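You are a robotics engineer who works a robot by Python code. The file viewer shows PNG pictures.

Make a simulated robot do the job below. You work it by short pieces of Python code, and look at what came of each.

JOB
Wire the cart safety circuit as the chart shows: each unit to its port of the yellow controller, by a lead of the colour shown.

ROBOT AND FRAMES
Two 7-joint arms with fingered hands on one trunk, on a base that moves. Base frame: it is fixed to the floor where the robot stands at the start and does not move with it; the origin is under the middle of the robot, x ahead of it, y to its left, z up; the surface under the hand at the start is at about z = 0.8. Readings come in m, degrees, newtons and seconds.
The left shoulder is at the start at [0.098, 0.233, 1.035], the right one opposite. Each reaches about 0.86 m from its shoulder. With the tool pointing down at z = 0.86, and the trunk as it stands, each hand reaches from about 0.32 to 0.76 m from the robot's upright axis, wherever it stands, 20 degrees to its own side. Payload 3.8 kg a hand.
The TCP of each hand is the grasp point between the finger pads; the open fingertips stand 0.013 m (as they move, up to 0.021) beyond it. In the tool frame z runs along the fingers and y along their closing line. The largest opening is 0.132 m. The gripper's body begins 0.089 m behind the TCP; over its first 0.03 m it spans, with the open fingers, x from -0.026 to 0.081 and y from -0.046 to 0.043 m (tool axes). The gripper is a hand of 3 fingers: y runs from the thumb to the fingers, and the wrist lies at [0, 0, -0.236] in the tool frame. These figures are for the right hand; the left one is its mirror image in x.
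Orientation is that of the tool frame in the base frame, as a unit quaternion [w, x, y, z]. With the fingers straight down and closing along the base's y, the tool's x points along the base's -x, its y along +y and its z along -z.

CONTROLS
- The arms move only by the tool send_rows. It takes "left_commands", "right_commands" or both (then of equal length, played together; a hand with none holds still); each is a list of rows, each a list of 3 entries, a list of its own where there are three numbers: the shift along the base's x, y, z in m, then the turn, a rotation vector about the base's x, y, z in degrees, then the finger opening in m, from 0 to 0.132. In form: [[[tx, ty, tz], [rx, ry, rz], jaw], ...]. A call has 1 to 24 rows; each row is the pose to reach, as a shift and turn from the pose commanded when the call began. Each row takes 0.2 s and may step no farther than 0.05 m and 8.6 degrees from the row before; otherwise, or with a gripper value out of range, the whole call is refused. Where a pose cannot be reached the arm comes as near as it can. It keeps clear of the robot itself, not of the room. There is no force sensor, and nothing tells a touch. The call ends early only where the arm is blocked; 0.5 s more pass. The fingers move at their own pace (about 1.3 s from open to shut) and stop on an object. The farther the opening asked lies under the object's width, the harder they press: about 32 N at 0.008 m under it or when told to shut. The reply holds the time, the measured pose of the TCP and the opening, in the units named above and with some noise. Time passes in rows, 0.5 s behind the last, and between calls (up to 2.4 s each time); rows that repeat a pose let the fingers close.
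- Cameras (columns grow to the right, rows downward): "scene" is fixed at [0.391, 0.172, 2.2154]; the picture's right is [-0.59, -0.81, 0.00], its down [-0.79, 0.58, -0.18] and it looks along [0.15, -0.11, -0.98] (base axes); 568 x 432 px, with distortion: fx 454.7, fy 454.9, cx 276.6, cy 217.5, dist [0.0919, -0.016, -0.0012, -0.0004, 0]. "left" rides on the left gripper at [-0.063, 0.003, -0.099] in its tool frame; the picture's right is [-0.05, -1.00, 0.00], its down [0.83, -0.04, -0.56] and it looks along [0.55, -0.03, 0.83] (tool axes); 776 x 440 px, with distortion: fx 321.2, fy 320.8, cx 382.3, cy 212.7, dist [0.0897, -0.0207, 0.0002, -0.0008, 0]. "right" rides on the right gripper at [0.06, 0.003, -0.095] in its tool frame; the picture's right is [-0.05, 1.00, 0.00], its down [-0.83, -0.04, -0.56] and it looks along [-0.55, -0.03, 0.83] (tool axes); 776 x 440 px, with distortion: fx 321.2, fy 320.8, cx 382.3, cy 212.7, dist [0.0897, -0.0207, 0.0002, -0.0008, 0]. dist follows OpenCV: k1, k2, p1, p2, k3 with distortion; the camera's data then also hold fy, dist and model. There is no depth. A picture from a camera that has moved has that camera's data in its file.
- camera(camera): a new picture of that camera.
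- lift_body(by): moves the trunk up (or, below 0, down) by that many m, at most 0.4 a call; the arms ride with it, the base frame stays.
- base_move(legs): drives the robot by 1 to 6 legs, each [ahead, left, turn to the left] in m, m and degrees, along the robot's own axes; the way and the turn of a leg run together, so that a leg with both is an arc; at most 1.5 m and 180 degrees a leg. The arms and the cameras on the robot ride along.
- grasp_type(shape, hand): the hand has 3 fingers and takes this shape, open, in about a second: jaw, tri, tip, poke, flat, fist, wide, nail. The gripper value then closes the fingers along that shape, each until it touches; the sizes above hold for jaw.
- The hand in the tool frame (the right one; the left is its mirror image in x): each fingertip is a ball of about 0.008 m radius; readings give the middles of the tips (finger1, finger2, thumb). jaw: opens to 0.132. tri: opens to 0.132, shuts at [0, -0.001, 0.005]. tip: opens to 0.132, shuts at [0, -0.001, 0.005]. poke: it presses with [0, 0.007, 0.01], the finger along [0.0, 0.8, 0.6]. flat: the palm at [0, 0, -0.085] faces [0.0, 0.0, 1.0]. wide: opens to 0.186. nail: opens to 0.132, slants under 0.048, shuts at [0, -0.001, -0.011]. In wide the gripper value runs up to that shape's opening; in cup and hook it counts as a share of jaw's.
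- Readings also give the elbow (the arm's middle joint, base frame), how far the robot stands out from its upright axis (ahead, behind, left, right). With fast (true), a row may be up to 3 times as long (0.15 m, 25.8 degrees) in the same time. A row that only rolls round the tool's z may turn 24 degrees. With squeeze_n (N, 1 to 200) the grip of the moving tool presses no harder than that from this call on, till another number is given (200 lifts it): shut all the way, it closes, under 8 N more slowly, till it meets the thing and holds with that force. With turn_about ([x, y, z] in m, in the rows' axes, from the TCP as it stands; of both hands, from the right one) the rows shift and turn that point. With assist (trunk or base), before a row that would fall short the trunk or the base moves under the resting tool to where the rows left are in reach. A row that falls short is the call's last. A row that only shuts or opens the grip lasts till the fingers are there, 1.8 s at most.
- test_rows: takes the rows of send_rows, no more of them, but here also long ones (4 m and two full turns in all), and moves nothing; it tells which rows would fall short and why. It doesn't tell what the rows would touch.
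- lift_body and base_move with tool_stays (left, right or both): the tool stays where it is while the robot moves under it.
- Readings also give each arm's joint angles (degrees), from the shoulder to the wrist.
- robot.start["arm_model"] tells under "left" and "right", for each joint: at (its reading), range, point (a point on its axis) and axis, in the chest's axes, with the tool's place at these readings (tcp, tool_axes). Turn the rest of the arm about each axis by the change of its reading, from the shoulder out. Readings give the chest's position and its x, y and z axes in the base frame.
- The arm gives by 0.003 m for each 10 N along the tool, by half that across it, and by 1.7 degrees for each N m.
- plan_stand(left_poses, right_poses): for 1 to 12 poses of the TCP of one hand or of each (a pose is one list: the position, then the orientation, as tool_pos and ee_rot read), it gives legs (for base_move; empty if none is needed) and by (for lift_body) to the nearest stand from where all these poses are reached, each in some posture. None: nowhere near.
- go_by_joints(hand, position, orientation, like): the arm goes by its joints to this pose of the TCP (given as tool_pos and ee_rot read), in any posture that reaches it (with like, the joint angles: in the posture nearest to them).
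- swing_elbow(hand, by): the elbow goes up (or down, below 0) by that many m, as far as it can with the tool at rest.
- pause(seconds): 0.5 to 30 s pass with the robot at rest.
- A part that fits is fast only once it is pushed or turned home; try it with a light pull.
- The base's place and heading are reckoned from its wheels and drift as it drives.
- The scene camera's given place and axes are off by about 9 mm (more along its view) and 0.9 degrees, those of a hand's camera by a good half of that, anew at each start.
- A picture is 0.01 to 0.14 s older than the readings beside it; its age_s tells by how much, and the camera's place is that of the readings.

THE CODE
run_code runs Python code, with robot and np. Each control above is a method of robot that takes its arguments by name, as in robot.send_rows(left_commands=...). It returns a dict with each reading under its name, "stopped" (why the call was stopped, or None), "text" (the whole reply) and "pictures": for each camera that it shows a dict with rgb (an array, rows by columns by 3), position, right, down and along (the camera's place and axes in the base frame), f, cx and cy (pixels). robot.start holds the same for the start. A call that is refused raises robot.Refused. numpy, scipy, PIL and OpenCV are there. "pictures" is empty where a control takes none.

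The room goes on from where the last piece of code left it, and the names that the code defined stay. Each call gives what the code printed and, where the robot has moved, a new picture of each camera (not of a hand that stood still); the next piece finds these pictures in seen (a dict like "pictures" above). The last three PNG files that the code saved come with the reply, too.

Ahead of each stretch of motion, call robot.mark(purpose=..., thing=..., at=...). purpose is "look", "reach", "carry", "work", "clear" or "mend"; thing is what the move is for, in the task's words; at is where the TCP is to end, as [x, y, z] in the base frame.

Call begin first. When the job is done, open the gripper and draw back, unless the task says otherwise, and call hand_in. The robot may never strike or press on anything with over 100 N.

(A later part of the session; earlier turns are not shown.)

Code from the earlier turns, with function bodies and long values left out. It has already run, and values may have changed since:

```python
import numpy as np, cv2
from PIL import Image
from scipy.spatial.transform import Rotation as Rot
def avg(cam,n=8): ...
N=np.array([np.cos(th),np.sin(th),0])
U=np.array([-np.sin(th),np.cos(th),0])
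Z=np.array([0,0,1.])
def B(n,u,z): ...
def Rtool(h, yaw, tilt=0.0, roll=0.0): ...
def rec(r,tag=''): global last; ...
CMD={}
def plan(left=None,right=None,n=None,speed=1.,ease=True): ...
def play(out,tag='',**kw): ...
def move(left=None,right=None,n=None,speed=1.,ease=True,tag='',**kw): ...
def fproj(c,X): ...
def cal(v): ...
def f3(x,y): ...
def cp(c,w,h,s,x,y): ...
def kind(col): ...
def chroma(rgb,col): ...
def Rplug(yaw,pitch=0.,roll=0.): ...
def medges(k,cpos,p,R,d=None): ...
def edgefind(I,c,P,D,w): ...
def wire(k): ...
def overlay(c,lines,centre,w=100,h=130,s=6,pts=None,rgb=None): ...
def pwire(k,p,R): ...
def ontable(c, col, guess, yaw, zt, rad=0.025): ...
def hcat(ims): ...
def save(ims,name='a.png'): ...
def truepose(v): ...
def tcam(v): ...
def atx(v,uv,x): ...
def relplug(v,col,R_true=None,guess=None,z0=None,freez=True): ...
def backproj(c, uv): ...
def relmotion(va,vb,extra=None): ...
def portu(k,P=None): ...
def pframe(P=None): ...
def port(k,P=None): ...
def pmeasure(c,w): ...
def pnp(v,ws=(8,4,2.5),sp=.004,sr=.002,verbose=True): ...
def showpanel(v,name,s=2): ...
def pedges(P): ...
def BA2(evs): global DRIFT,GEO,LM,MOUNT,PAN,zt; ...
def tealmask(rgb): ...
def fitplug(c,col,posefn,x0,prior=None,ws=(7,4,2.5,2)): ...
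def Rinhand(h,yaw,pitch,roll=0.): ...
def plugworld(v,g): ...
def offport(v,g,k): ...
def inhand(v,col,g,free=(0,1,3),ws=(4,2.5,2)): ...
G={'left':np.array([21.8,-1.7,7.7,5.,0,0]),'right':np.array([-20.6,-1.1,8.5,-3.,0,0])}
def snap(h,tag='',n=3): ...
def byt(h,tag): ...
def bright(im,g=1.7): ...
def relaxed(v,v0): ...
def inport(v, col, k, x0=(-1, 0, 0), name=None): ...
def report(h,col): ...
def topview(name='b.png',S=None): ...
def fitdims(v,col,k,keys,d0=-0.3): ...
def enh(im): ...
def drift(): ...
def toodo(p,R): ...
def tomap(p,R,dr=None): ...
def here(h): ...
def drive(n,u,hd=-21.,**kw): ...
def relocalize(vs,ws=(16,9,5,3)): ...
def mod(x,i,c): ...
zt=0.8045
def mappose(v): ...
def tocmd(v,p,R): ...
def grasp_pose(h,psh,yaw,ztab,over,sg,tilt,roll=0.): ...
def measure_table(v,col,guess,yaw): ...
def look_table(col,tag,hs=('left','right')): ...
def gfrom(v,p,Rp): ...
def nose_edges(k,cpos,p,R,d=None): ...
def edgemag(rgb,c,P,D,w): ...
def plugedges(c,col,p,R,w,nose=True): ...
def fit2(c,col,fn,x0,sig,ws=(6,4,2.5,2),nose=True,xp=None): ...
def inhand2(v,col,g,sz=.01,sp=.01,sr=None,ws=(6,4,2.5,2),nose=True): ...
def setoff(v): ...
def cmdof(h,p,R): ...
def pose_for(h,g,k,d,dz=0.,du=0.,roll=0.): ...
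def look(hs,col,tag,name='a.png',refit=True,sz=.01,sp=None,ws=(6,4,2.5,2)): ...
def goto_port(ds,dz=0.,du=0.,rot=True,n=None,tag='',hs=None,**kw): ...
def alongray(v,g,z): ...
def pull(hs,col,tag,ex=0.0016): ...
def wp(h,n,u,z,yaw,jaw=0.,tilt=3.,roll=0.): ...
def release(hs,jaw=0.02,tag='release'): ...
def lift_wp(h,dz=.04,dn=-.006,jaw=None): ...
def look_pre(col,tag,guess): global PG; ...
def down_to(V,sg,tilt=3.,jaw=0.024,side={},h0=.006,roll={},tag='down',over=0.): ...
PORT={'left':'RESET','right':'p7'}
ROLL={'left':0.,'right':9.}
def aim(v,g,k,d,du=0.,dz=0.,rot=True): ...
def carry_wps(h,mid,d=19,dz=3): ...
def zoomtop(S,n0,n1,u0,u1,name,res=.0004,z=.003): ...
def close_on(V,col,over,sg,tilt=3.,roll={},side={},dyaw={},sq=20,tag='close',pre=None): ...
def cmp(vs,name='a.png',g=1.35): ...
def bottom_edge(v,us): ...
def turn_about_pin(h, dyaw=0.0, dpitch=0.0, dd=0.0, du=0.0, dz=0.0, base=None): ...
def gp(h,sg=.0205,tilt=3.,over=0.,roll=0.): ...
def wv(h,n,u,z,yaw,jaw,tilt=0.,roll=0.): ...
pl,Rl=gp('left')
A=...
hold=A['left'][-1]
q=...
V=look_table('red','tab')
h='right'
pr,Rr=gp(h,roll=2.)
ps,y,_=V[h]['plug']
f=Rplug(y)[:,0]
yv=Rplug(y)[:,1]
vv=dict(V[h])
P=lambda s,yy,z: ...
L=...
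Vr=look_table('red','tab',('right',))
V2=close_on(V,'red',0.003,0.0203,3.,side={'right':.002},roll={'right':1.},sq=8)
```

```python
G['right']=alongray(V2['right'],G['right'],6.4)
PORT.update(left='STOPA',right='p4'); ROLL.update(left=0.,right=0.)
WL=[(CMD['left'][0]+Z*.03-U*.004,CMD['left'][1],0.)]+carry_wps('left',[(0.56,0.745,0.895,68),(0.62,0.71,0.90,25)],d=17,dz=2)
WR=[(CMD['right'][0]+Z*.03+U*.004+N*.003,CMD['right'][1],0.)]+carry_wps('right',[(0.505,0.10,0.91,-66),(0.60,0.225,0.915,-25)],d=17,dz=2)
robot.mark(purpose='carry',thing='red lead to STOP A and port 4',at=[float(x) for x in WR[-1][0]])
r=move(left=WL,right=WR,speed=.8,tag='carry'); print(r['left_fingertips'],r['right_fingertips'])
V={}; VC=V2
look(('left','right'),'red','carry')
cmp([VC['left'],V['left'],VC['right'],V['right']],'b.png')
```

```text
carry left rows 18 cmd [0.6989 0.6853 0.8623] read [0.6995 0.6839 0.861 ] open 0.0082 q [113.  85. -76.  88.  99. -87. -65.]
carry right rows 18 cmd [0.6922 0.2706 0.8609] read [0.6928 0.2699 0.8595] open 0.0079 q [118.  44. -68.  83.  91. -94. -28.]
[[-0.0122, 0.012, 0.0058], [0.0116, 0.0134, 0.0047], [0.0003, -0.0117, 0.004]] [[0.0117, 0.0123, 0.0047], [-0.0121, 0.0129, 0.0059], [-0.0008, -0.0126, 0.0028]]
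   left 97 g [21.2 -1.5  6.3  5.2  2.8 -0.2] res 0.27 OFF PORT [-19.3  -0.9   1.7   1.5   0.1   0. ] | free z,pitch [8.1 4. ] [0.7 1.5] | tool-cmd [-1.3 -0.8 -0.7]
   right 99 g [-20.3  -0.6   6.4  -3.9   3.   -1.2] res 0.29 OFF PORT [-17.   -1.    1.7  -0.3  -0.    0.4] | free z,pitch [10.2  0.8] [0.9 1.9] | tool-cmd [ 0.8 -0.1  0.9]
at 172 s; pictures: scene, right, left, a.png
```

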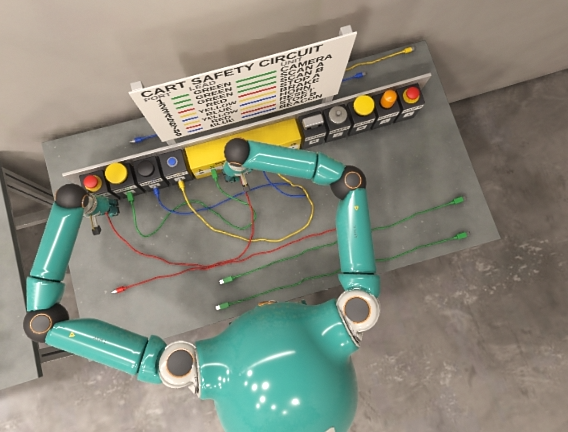

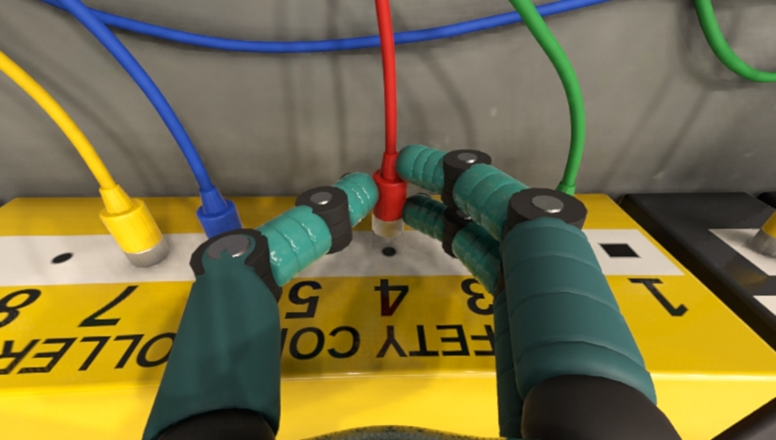

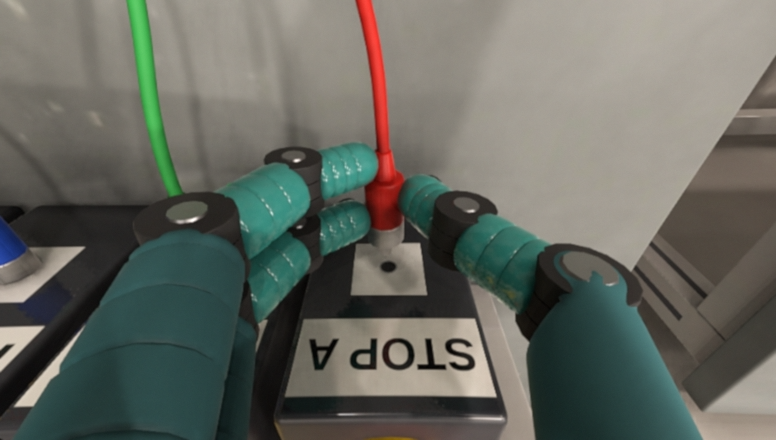

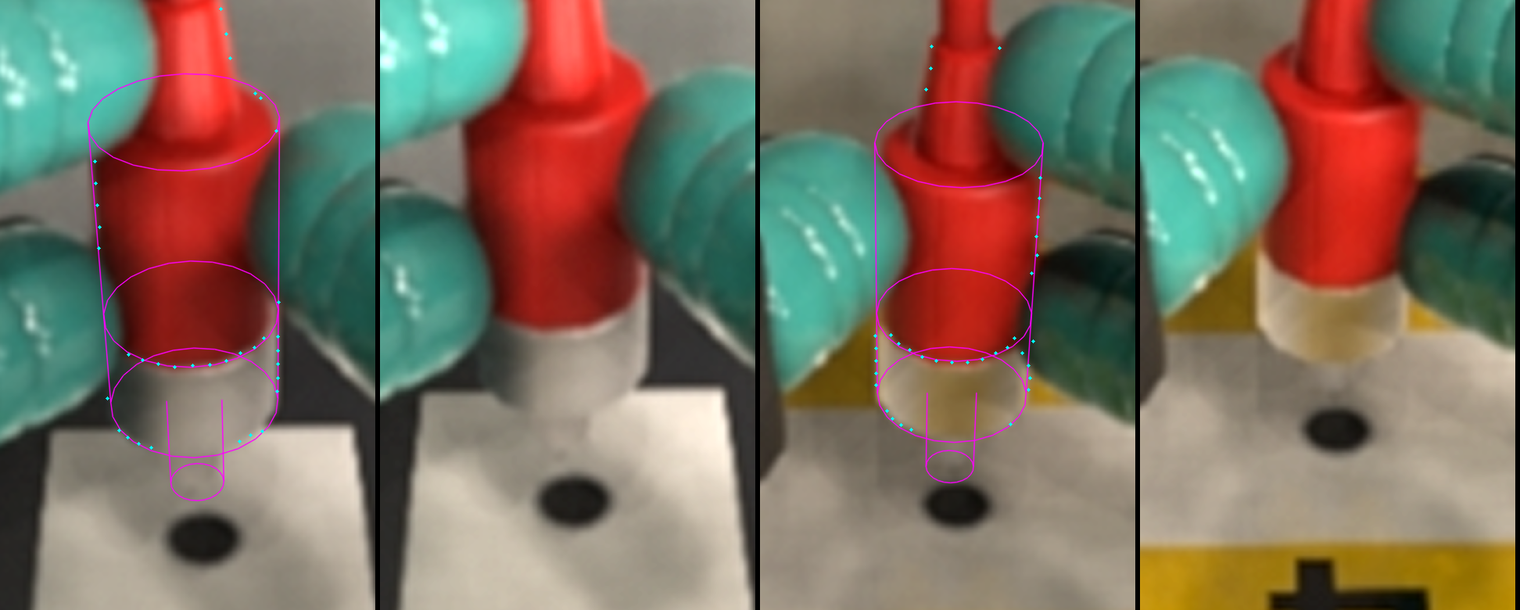

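```python
for h,z,pt in (('right',7.1,1.4),('left',6.7,2.2)):
    g=alongray(V[h],G[h],z); g[4]=pt; g,im,info=inhand2(V[h],'red',g,ws=(3,2)); G[h]=g; print(h,g.round(1),offport(V[h],g,PORT[h]).round(1))
robot.mark(purpose='work',thing='red lead plugs into STOP A and port 4',at=[float(x) for x in aim(V['right'],G['right'],'p4',0)[0]])
goto_port([13,10.3],n=2,tag='mouth')
look(('left','right'),'red','mouth')
```

```text
right [-20.4  -0.6   7.1  -4.    1.4  -1.2] [-16.8  -1.1   1.   -0.3  -1.6   0.4]
left [21.3 -1.5  6.7  5.2  2.2 -0.2] [-19.1  -0.9   1.4   1.5  -0.6   0. ]
mouth left rows 2 cmd [0.7077 0.6865 0.8607] read [0.7071 0.6854 0.8593] open 0.0082 q [113.  84. -76.  86.  99. -87. -68.]
mouth right rows 2 cmd [0.6985 0.2714 0.8593] read [0.6989 0.2705 0.8574] open 0.0079 q [118.  44. -69.  83.  89. -93. -29.]
{'left': [[-0.0122, 0.012, 0.0058], [0.0116, 0.0134, 0.0047], [0.0003, -0.0117, 0.004]], 'right': [[0.0117, 0.0123, 0.0047], [-0.0121, 0.0129, 0.0059], [-0.0008, -0.0126, 0.0028]]}
   left 81 g [21.3 -1.2  6.7  4.9  2.2 -0.2] res 0.32 OFF PORT [-10.3  -0.8   0.2  -0.4  -0.   -0.1] | free z,pitch [8.2 3.1] [0.7 1.4] | tool-cmd [-1.3 -1.4 -0.5]
   right 89 g [-20.4  -0.7   7.1  -4.1   1.4  -1.2] res 0.32 OFF PORT [-10.9   0.1  -0.1   0.   -0.2  -0. ] | free z,pitch [10.2  2.2] [0.8 1.6] | tool-cmd [0.2 0.  0.9]
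at 173 s; pictures: scene, right, left, a.png
```

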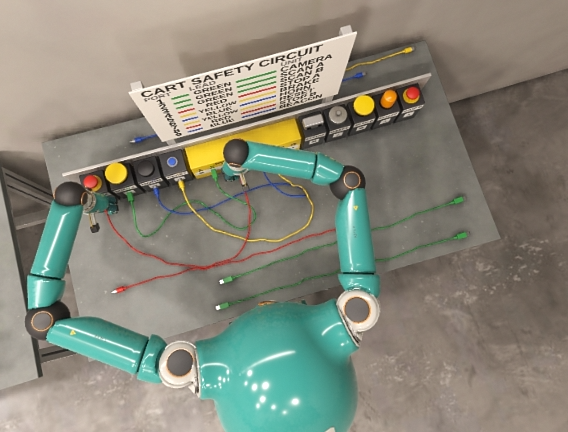

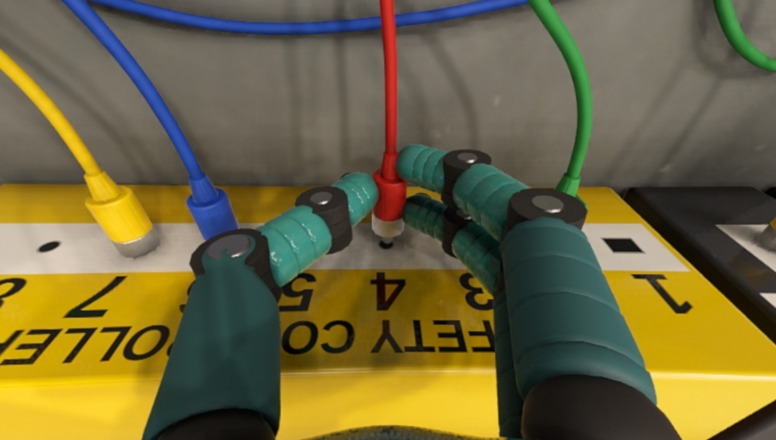

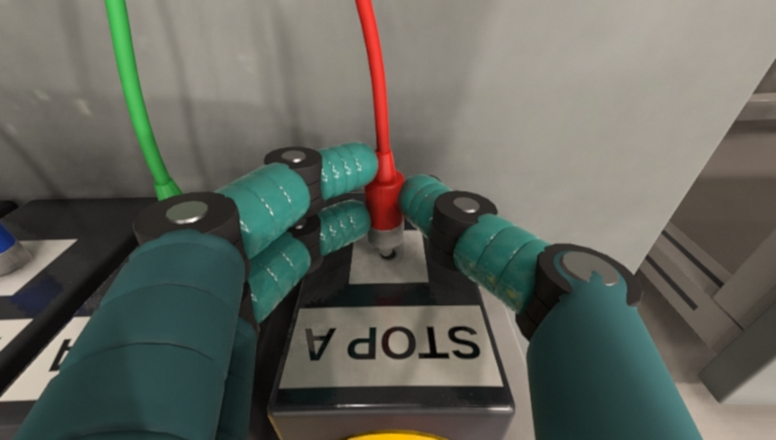

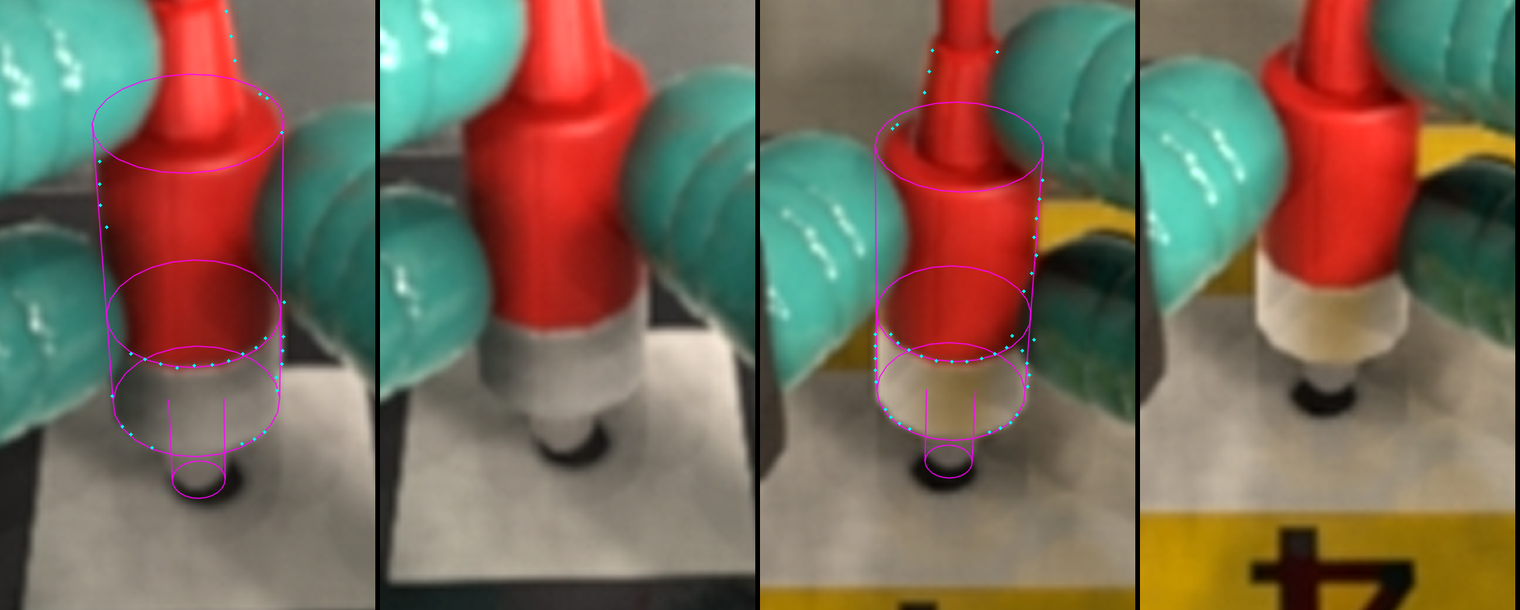

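```python
NEU=dict(V)
def push_rows(hs,ds,du={},dz={}):
    return {h:[[aim(V[h],G[h],PORT[h],d,du=du.get(h,0.),dz=dz.get(h,0.),rot=False)[0],CMD[h][1],0.] for d in ds] for h in hs}
r=play(push_rows(('left','right'),(10.2,8.8,6.5,4.,2.5),du={'left':.2,'right':-.3}),'in',squeeze_n=10); print(r['left_fingertips'],r['right_fingertips'])
look(('left','right'),'red','in')
```

```text
in left rows 5 cmd [0.7155 0.6874 0.8605] read [0.7116 0.6864 0.8586] open 0.0077 q [113.  83. -76.  84.  98. -87. -69.]
in right rows 5 cmd [0.707  0.2709 0.8593] read [0.7036 0.2692 0.859 ] open 0.0068 q [118.  43. -69.  81.  89. -94. -30.]
[[-0.0122, 0.012, 0.0058], [0.0116, 0.0141, 0.0054], [0.0003, -0.0117, 0.004]] [[0.0117, 0.0123, 0.0047], [-0.0121, 0.0129, 0.0059], [-0.0008, -0.0126, 0.0028]]
   left 68 g [20.6 -0.1  6.7  3.3  2.2 -0.2] res 0.21 OFF PORT [-6.  -0.   0.4 -1.9 -0.3 -0.2] | free z,pitch [8.2 2.7] [0.6 1.3] | tool-cmd [-3.9 -0.5  0.1]
   right 88 g [-19.7  -0.8   7.1  -4.4   1.4  -1.2] res 0.31 OFF PORT [-6.9  0.2  0.6 -0.2 -0.3 -0.1] | free z,pitch [9.9 4.6] [0.8 1.5] | tool-cmd [-3.4  0.7  1.6]
at 174 s; pictures: scene, right, left, a.png
```

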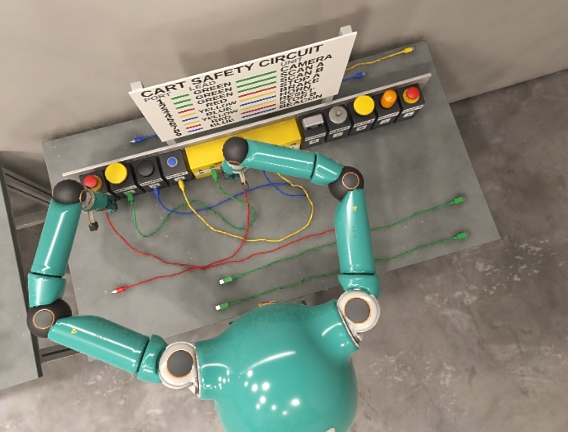

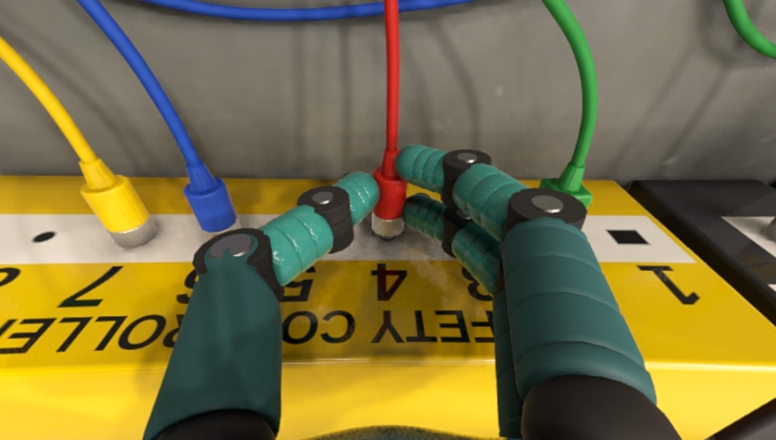

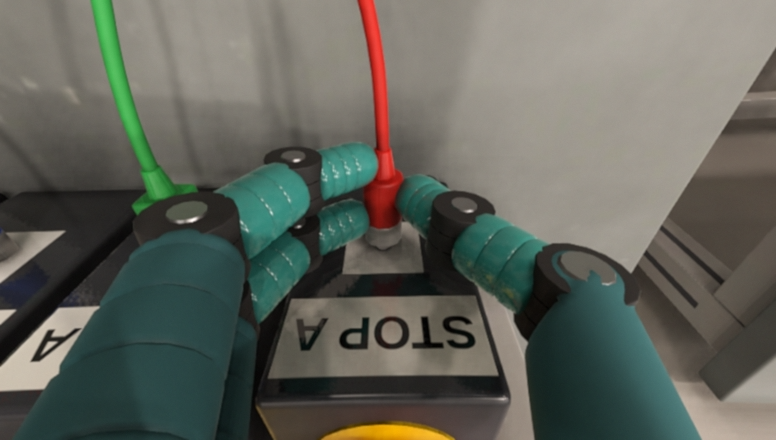

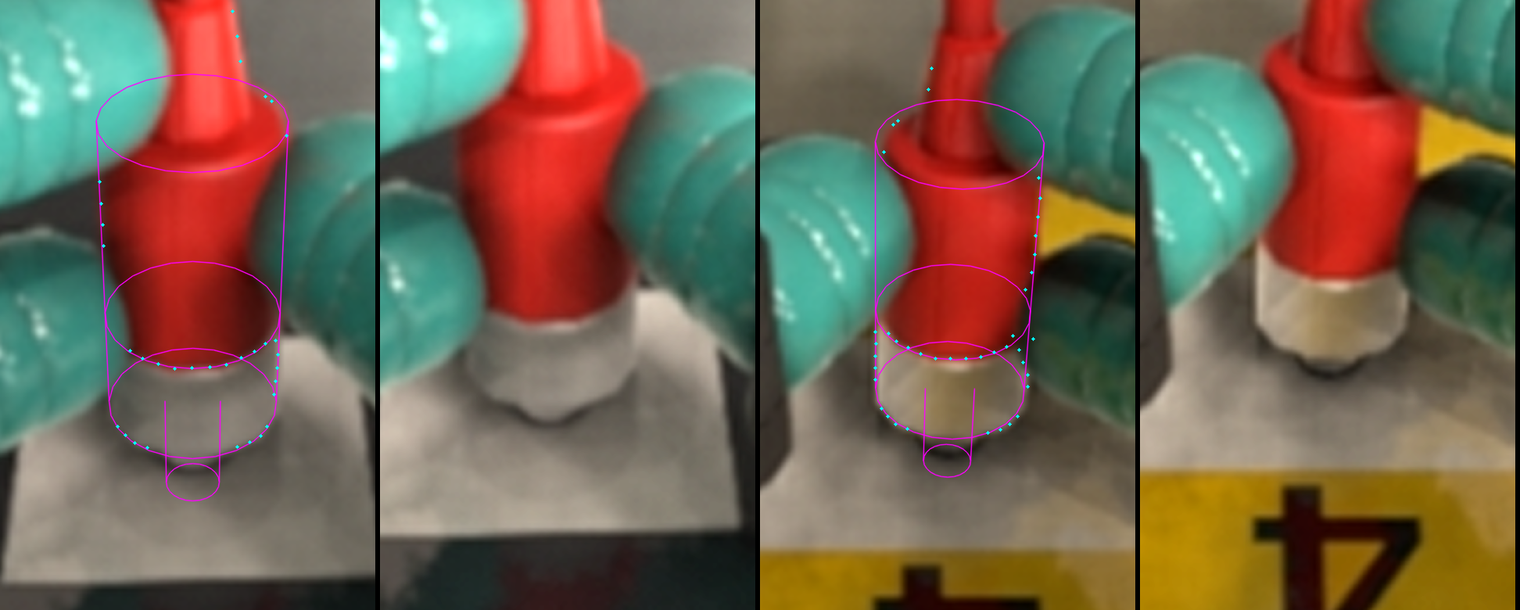

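```python
W={'left':[turn_about_pin('left',1.,-.5,0.3,dz=.3),turn_about_pin('left',1.8,-1.,1.3,dz=.5),turn_about_pin('left',1.8,-1.,2.3,dz=.5)],
   'right':[turn_about_pin('right',0,-1.,0.3,dz=.4,du=-.2),turn_about_pin('right',0,-1.8,1.3,dz=.7,du=-.4),turn_about_pin('right',0,-1.8,2.3,dz=.7,du=-.4)]}
r=play(W,'square',squeeze_n=15); print(r['left_fingertips'],r['right_fingertips'])
look(('left','right'),'red','sq')
```

```text
square left rows 3 cmd [0.7178 0.6865 0.8615] read [0.7144 0.6859 0.8607] open 0.0072 q [113.  82. -76.  82.  99. -89. -67.]
square right rows 3 cmd [0.7095 0.2705 0.8609] read [0.7047 0.2696 0.8598] open 0.0069 q [118.  42. -69.  78.  90. -95. -32.]
[[-0.0116, 0.0102, 0.0042], [0.0126, 0.0134, 0.0064], [-0.0004, -0.0113, 0.0042]] [[0.0115, 0.0107, 0.0055], [-0.0114, 0.0132, 0.0058], [0.0, -0.0114, 0.0045]]
   left 63 g [20.2 -0.4  6.7  3.9  2.2 -0.2] res 0.16 OFF PORT [-5.  -0.3  0.8  0.3 -1.2  0. ] | free z,pitch [8.3 2.8] [0.6 1.3] | tool-cmd [-4.9 -0.8 -0.2]
   right 87 g [-19.6  -0.6   7.1  -4.2   1.4  -1.2] res 0.22 OFF PORT [-6.  -0.2  1.  -0.  -2.  -0. ] | free z,pitch [10.1  4. ] [0.8 1.5] | tool-cmd [-4.7  0.5  1.1]
at 175 s; pictures: scene, a.png
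```

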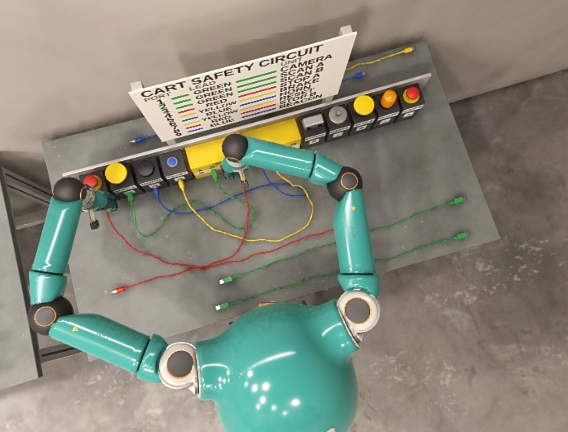

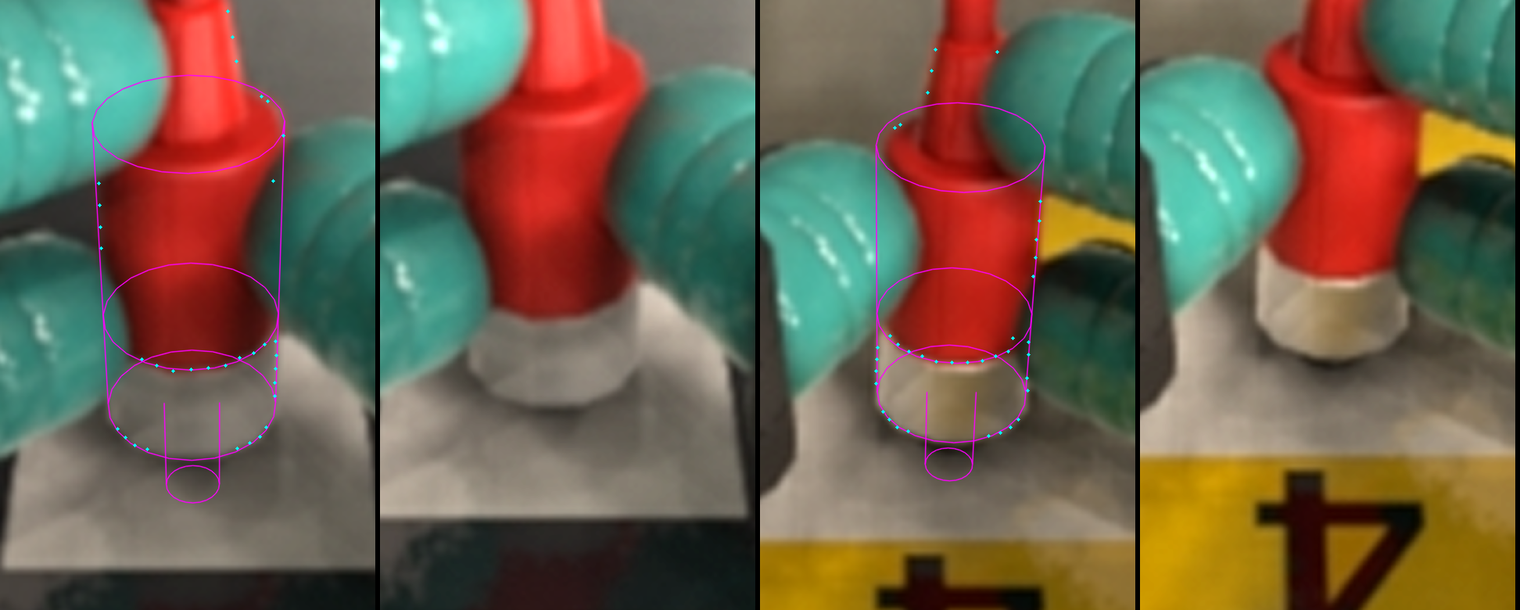

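```python
W={h:[turn_about_pin(h,0,0,dd,dz=dz) for dd,dz in ((.8,0),(2.4,.1),(4.2,.2),(5.5,.2))] for h in ('left','right')}
r=play(W,'push',squeeze_n=20); print(r['left_fingertips'],r['right_fingertips'])
look(('left','right'),'red','push')
```

```text
push left rows 4 cmd [0.7233 0.6864 0.8617] read [0.7194 0.6852 0.8613] open 0.0081 q [113.  81. -76.  80.  98. -89. -68.]
push right rows 4 cmd [0.715  0.2703 0.8611] read [0.7099 0.2691 0.8602] open 0.0069 q [119.  42. -69.  76.  90. -95. -33.]
[[-0.0116, 0.0102, 0.0042], [0.0116, 0.012, 0.0052], [-0.0002, -0.0103, 0.0026]] [[0.0115, 0.0107, 0.0055], [-0.0114, 0.0132, 0.0058], [0.0, -0.0114, 0.0045]]
   left 46 g [20.1 -0.4  6.7  4.3  2.2 -0.2] res 0.29 OFF PORT [-0.4  0.4  1.1  0.7 -1.3  0. ] | free z,pitch [8.8 1.3] [0.7 1.4] | tool-cmd [-5.6 -0.2 -0. ]
   right 80 g [-18.9  -1.9   7.1  -8.    1.4  -1.2] res 0.39 OFF PORT [-1.6 -1.1  1.6 -3.9 -2.2 -0.6] | free z,pitch [10.9  1.8] [0.9 2.1] | tool-cmd [-5.3  1.1  1.5]
at 176 s; pictures: scene, right, left, a.png
```

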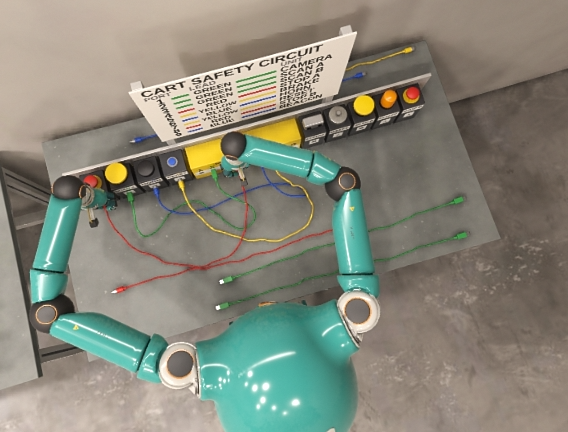

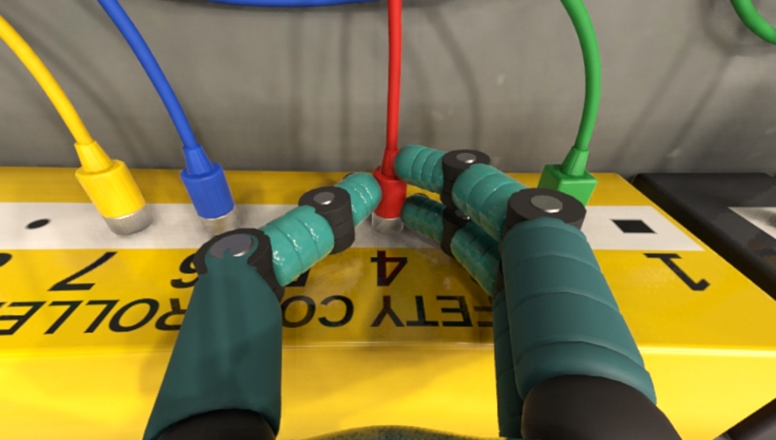

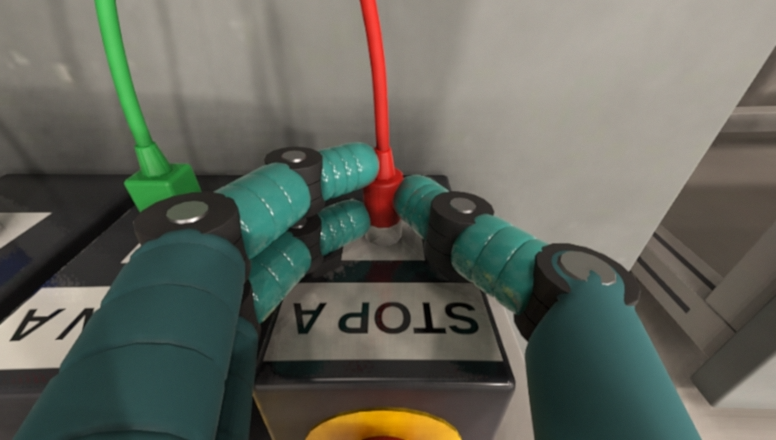

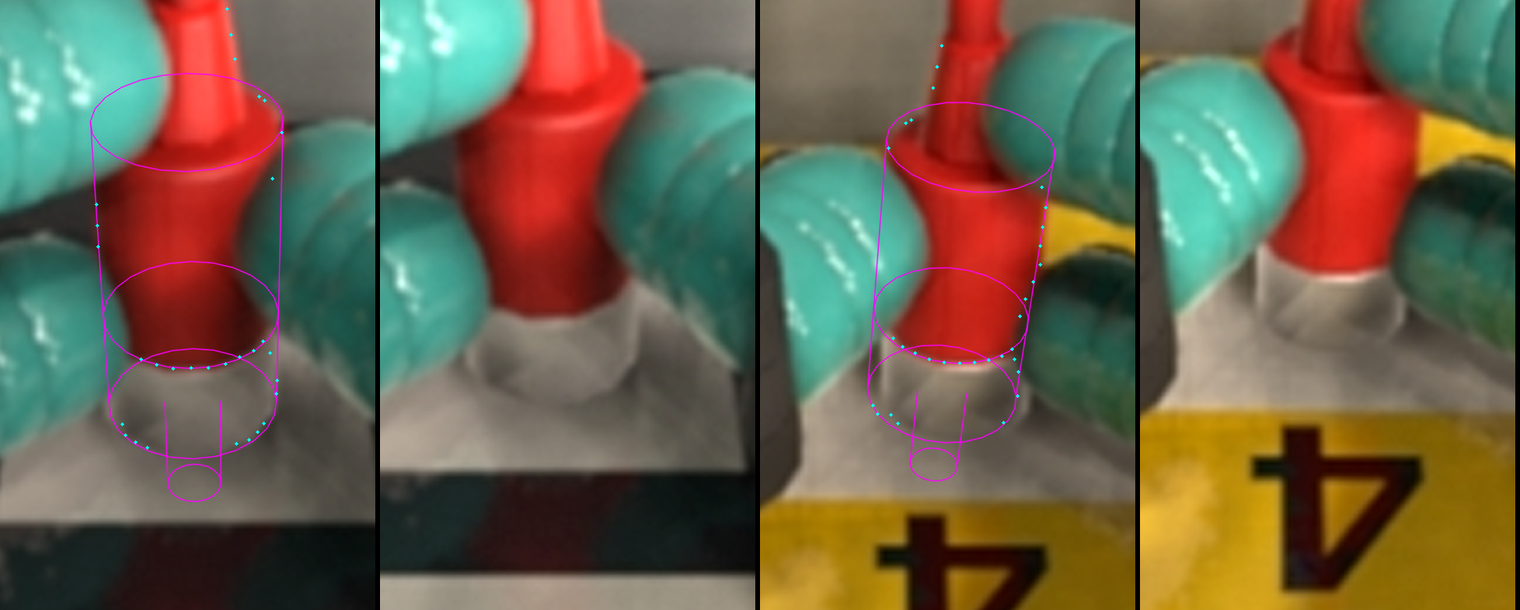

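```python
G['right'][[0,1,3]]=[-19.2,-0.8,-4.5]
W={h:[turn_about_pin(h,0,0.5,1.6)] for h in ('left','right')}
r=play(W,'push')
look(('left','right'),'red','push',ws=(3,2))
pull(('left','right'),'red','pull')
```

```text
push left rows 1 cmd [0.7249 0.6864 0.8615] read [0.7198 0.6854 0.8608] open 0.0082 q [113.  81. -76.  80.  98. -89. -68.]
push right rows 1 cmd [0.7165 0.2703 0.8609] read [0.71   0.2691 0.8603] open 0.0069 q [119.  42. -69.  76.  90. -95. -33.]
   left 45 g [20.  -0.2  6.7  3.8  2.2 -0.2] res 0.23 OFF PORT [-0.3  0.1  0.6  0.2 -1.4  0. ] | free z,pitch [8.5 2.1] [0.7 1.4] | tool-cmd [-7.  -0.2 -0.3]
   right 81 g [-18.9  -0.7   7.1  -5.1   1.4  -1.2] res 0.30 OFF PORT [-1.5  0.1  1.7 -1.  -2.2 -0.4] | free z,pitch [10.8  2.1] [0.9 2. ] | tool-cmd [-6.7  1.2  1.8]
pull left rows 2 cmd [0.7176 0.6876 0.8617] read [0.7181 0.6869 0.8602] open 0.0082 q [113.  82. -76.  82.  98. -88. -68.]
pull right rows 2 cmd [0.708  0.2715 0.8618] read [0.7088 0.2703 0.8605] open 0.0073 q [118.  42. -68.  78.  90. -94. -32.]
   left 47 g [20.6 -0.2  6.7  3.8  2.2 -0.2] res 0.21 OFF PORT [-0.4  0.1  0.9  0.1 -0.6 -0.2] | free z,pitch [8.8 1.3] [0.7 1.4] | tool-cmd [-0.4 -1.2 -0.6]
   right 82 g [-19.6  -1.6   7.1  -7.    1.4  -1.2] res 0.28 OFF PORT [-1.7 -1.1  1.8 -2.9 -1.5 -0.2] | free z,pitch [10.8  2.7] [1. 3.] | tool-cmd [ 0.9 -0.3  0.7]
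   pull left [ 0.9  0.1 -0.1]
   pull right [ 0.6 -0.3 -0.1]
at 177 s; pictures: scene, a.png
```

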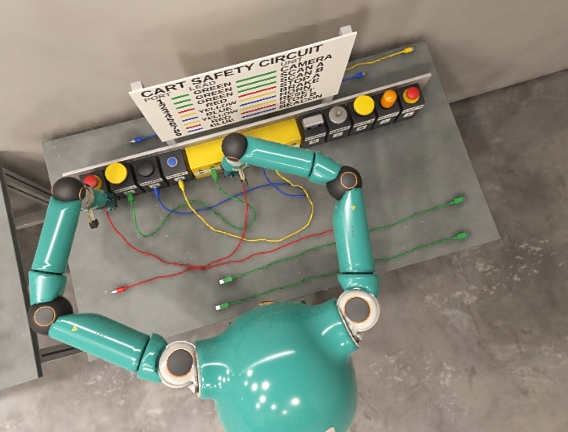

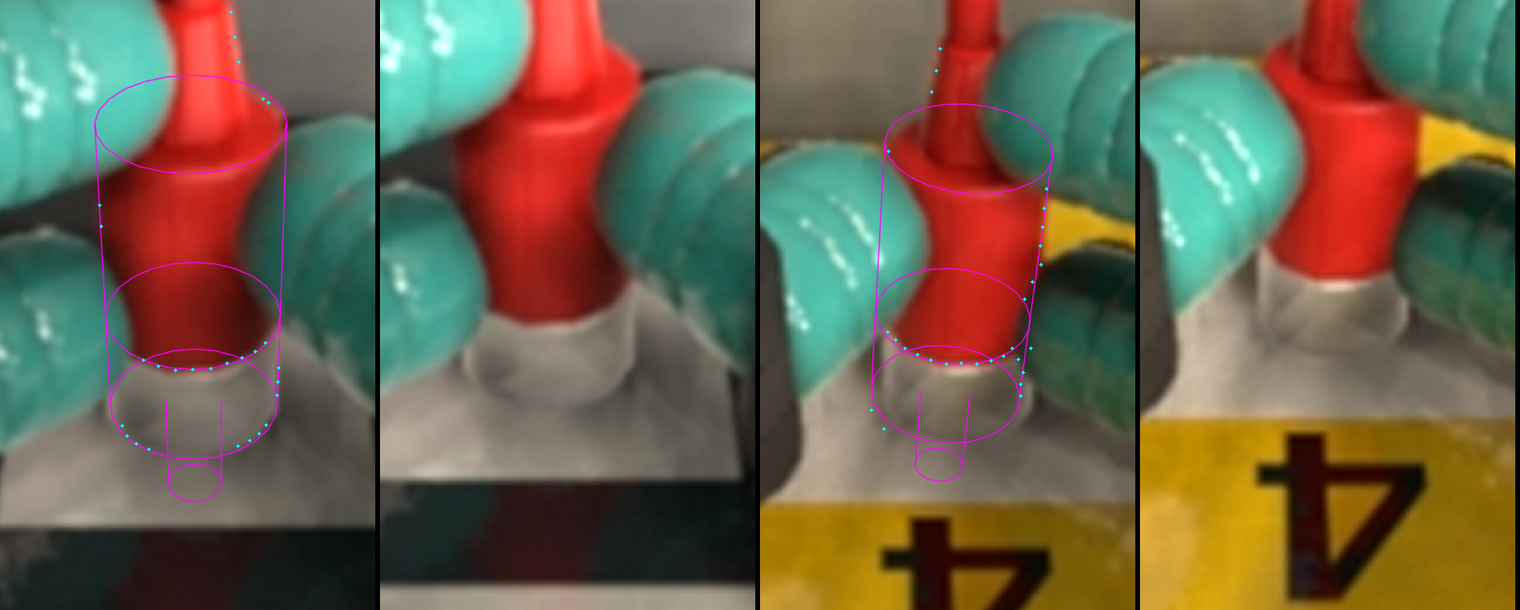

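```python
S=topview('b.png',S=avg('scene',8)); zoomtop(S,0.36,0.62,0.15,0.80,'c.png',res=.0004)
```

```text
at 177 s; pictures: b.png, c.png
```

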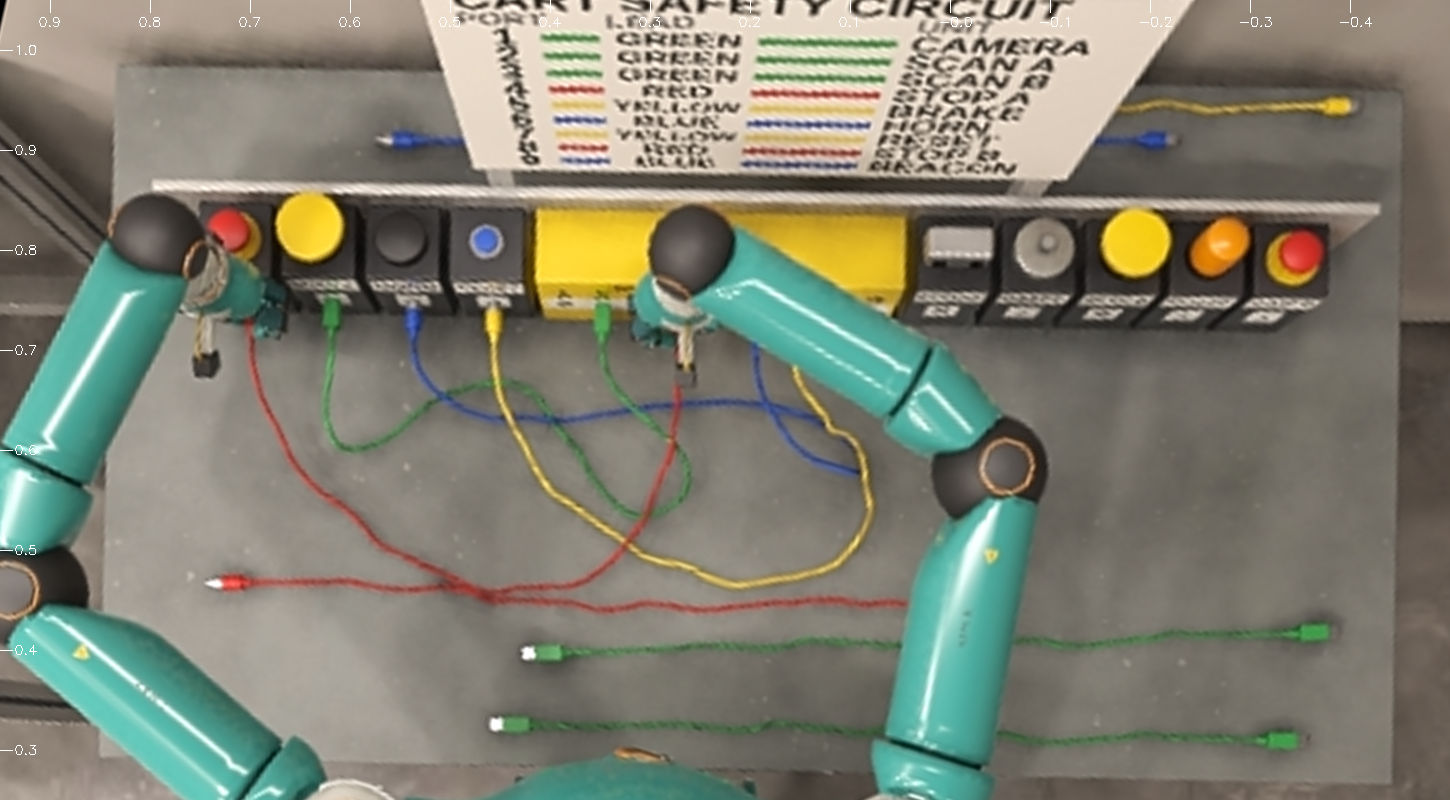

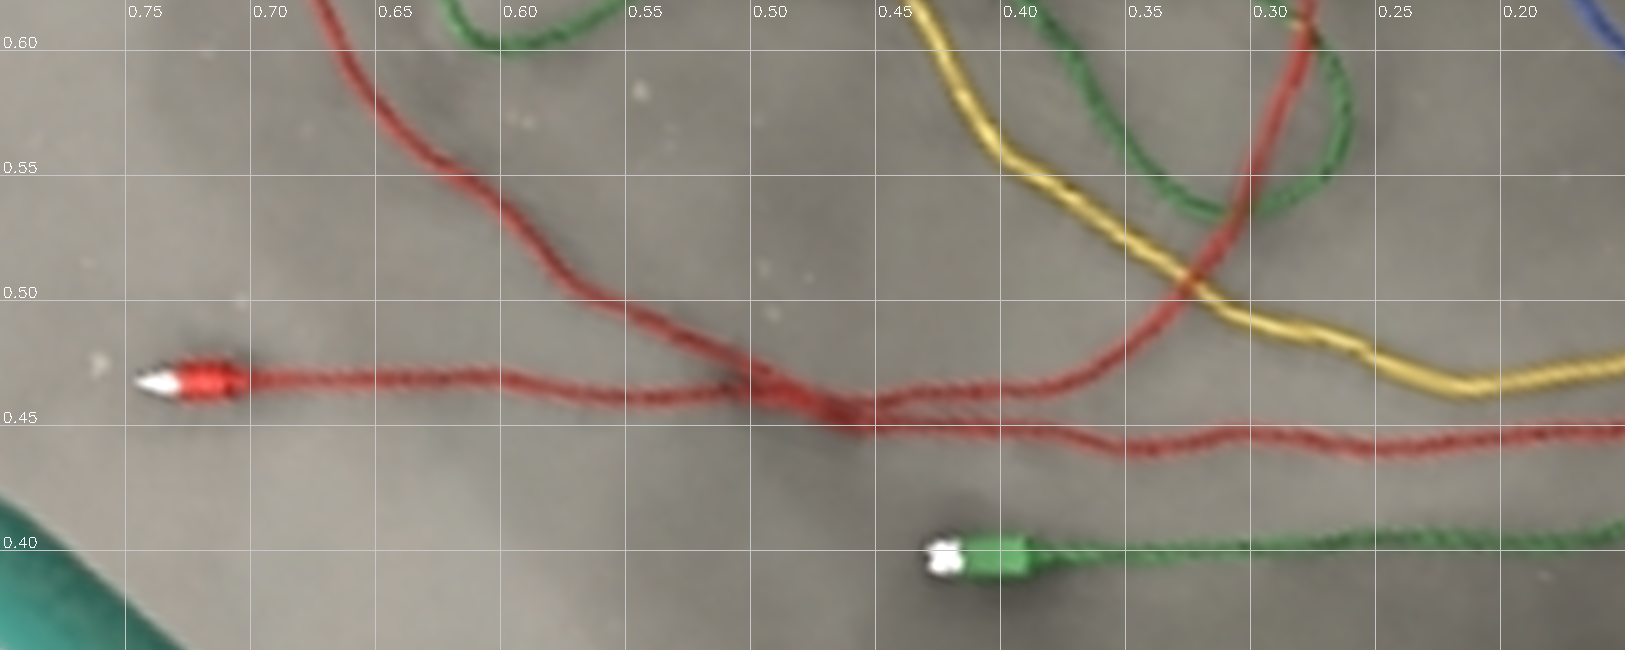

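```python
print(last['text'][:2500])
print(robot.start['text'][:2500])
P=robot.start['pictures']
for k in P: print(k,P[k]['position'])
Image.fromarray(np.vstack([np.hstack([P['left']['rgb'],P['right']['rgb']])])).save('a.png')
Image.fromarray(P['scene']['rgb']).resize((1420,1080),Image.LANCZOS).save('b.png')
Image.fromarray(S['rgb']).resize((1420,1080),Image.LANCZOS).save('c.png')
```

```text
clock: 177.5
left_tool_pos: [0.9097, 0.3999, 0.8602]
left_ee_rot: [0.007, 0.976, -0.215, 0.027]
left_opening: 0.0082
left_shape: jaw
left_fingertips: [[-0.0116, 0.0102, 0.0042], [0.0116, 0.012, 0.0052], [-0.0002, -0.0103, 0.0026]]
left_joint angles: [112.7, 82.2, -75.8, 82.1, 98.3, -88.0, -67.6]
left_elbow: [0.6743, 0.6066, 1.0883]
right_tool_pos: [0.7585, 0.0116, 0.8605]
right_ee_rot: [0.031, 0.149, 0.988, 0.007]
right_opening: 0.0073
right_shape: jaw
right_fingertips: [[0.0115, 0.0107, 0.0055], [-0.0123, 0.0125, 0.0061], [0.0, -0.0114, 0.0045]]
right_joint angles: [118.5, 42.4, -68.4, 78.3, 89.7, -94.5, -31.7]
right_elbow: [0.504, -0.1645, 1.0547]
left joints allow a turn about the tool's z of: [100.0, -240.0]
right joints allow a turn about the tool's z of: [200.0, -140.0]
trunk travel left (down, up): [-0.327, 0.155]
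robot x, y, heading: [0.2189, 0.2613, -21.1]
stands out: [0.632, 0.282, 0.55, 0.364]
chest position: [0.2687, 0.2437, 1.0285]
chest axes: [[0.8033, -0.3085, -0.5095], [0.3586, 0.9335, 0.0002], [0.4755, -0.1829, 0.8605]]
clock: 0.0
left_tool_pos: [0.3962, 0.1923, 1.0591]
left_ee_rot: [0.0, -0.001, 1.0, 0.0]
left_opening: 0.1319
left_shape: jaw
left_fingertips: [[-0.0121, 0.0742, 0.0051], [0.0126, 0.0735, 0.0053], [0.0008, -0.0754, 0.0042]]
left_joint angles: [133.3, 75.9, -53.8, 111.7, -55.9, 115.2, -12.6]
left_elbow: [0.3155, 0.4429, 1.1548]
right_tool_pos: [0.2819, -0.1148, 1.0972]
right_ee_rot: [0.0, 0.0, 1.0, 0.0]
right_opening: 0.132
right_shape: jaw
right_fingertips: [[0.0119, 0.0738, 0.005], [-0.0125, 0.0743, 0.0045], [0.0003, -0.0747, 0.0034]]
right_joint angles: [140.2, 59.5, -41.2, 118.8, 138.9, -115.2, 20.1]
right_elbow: [0.3503, -0.3632, 1.1881]
trunk travel left (down, up): [-0.325, 0.157]
robot x, y, heading: [0.002, 0.0007, 0.0]
stands out: [0.483, 0.283, 0.514, 0.438]
chest position: [0.052, -0.0004, 1.025]
chest axes: [[0.8578, 0.0, -0.514], [0.0, 1.0, 0.0], [0.514, 0.0, 0.8578]]
scene [0.391  0.172  2.2154]
right [ 0.2219 -0.1095  1.1911]
left [0.4577 0.1937 1.1587]
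at 177 s; pictures: a.png, b.png, c.png
```

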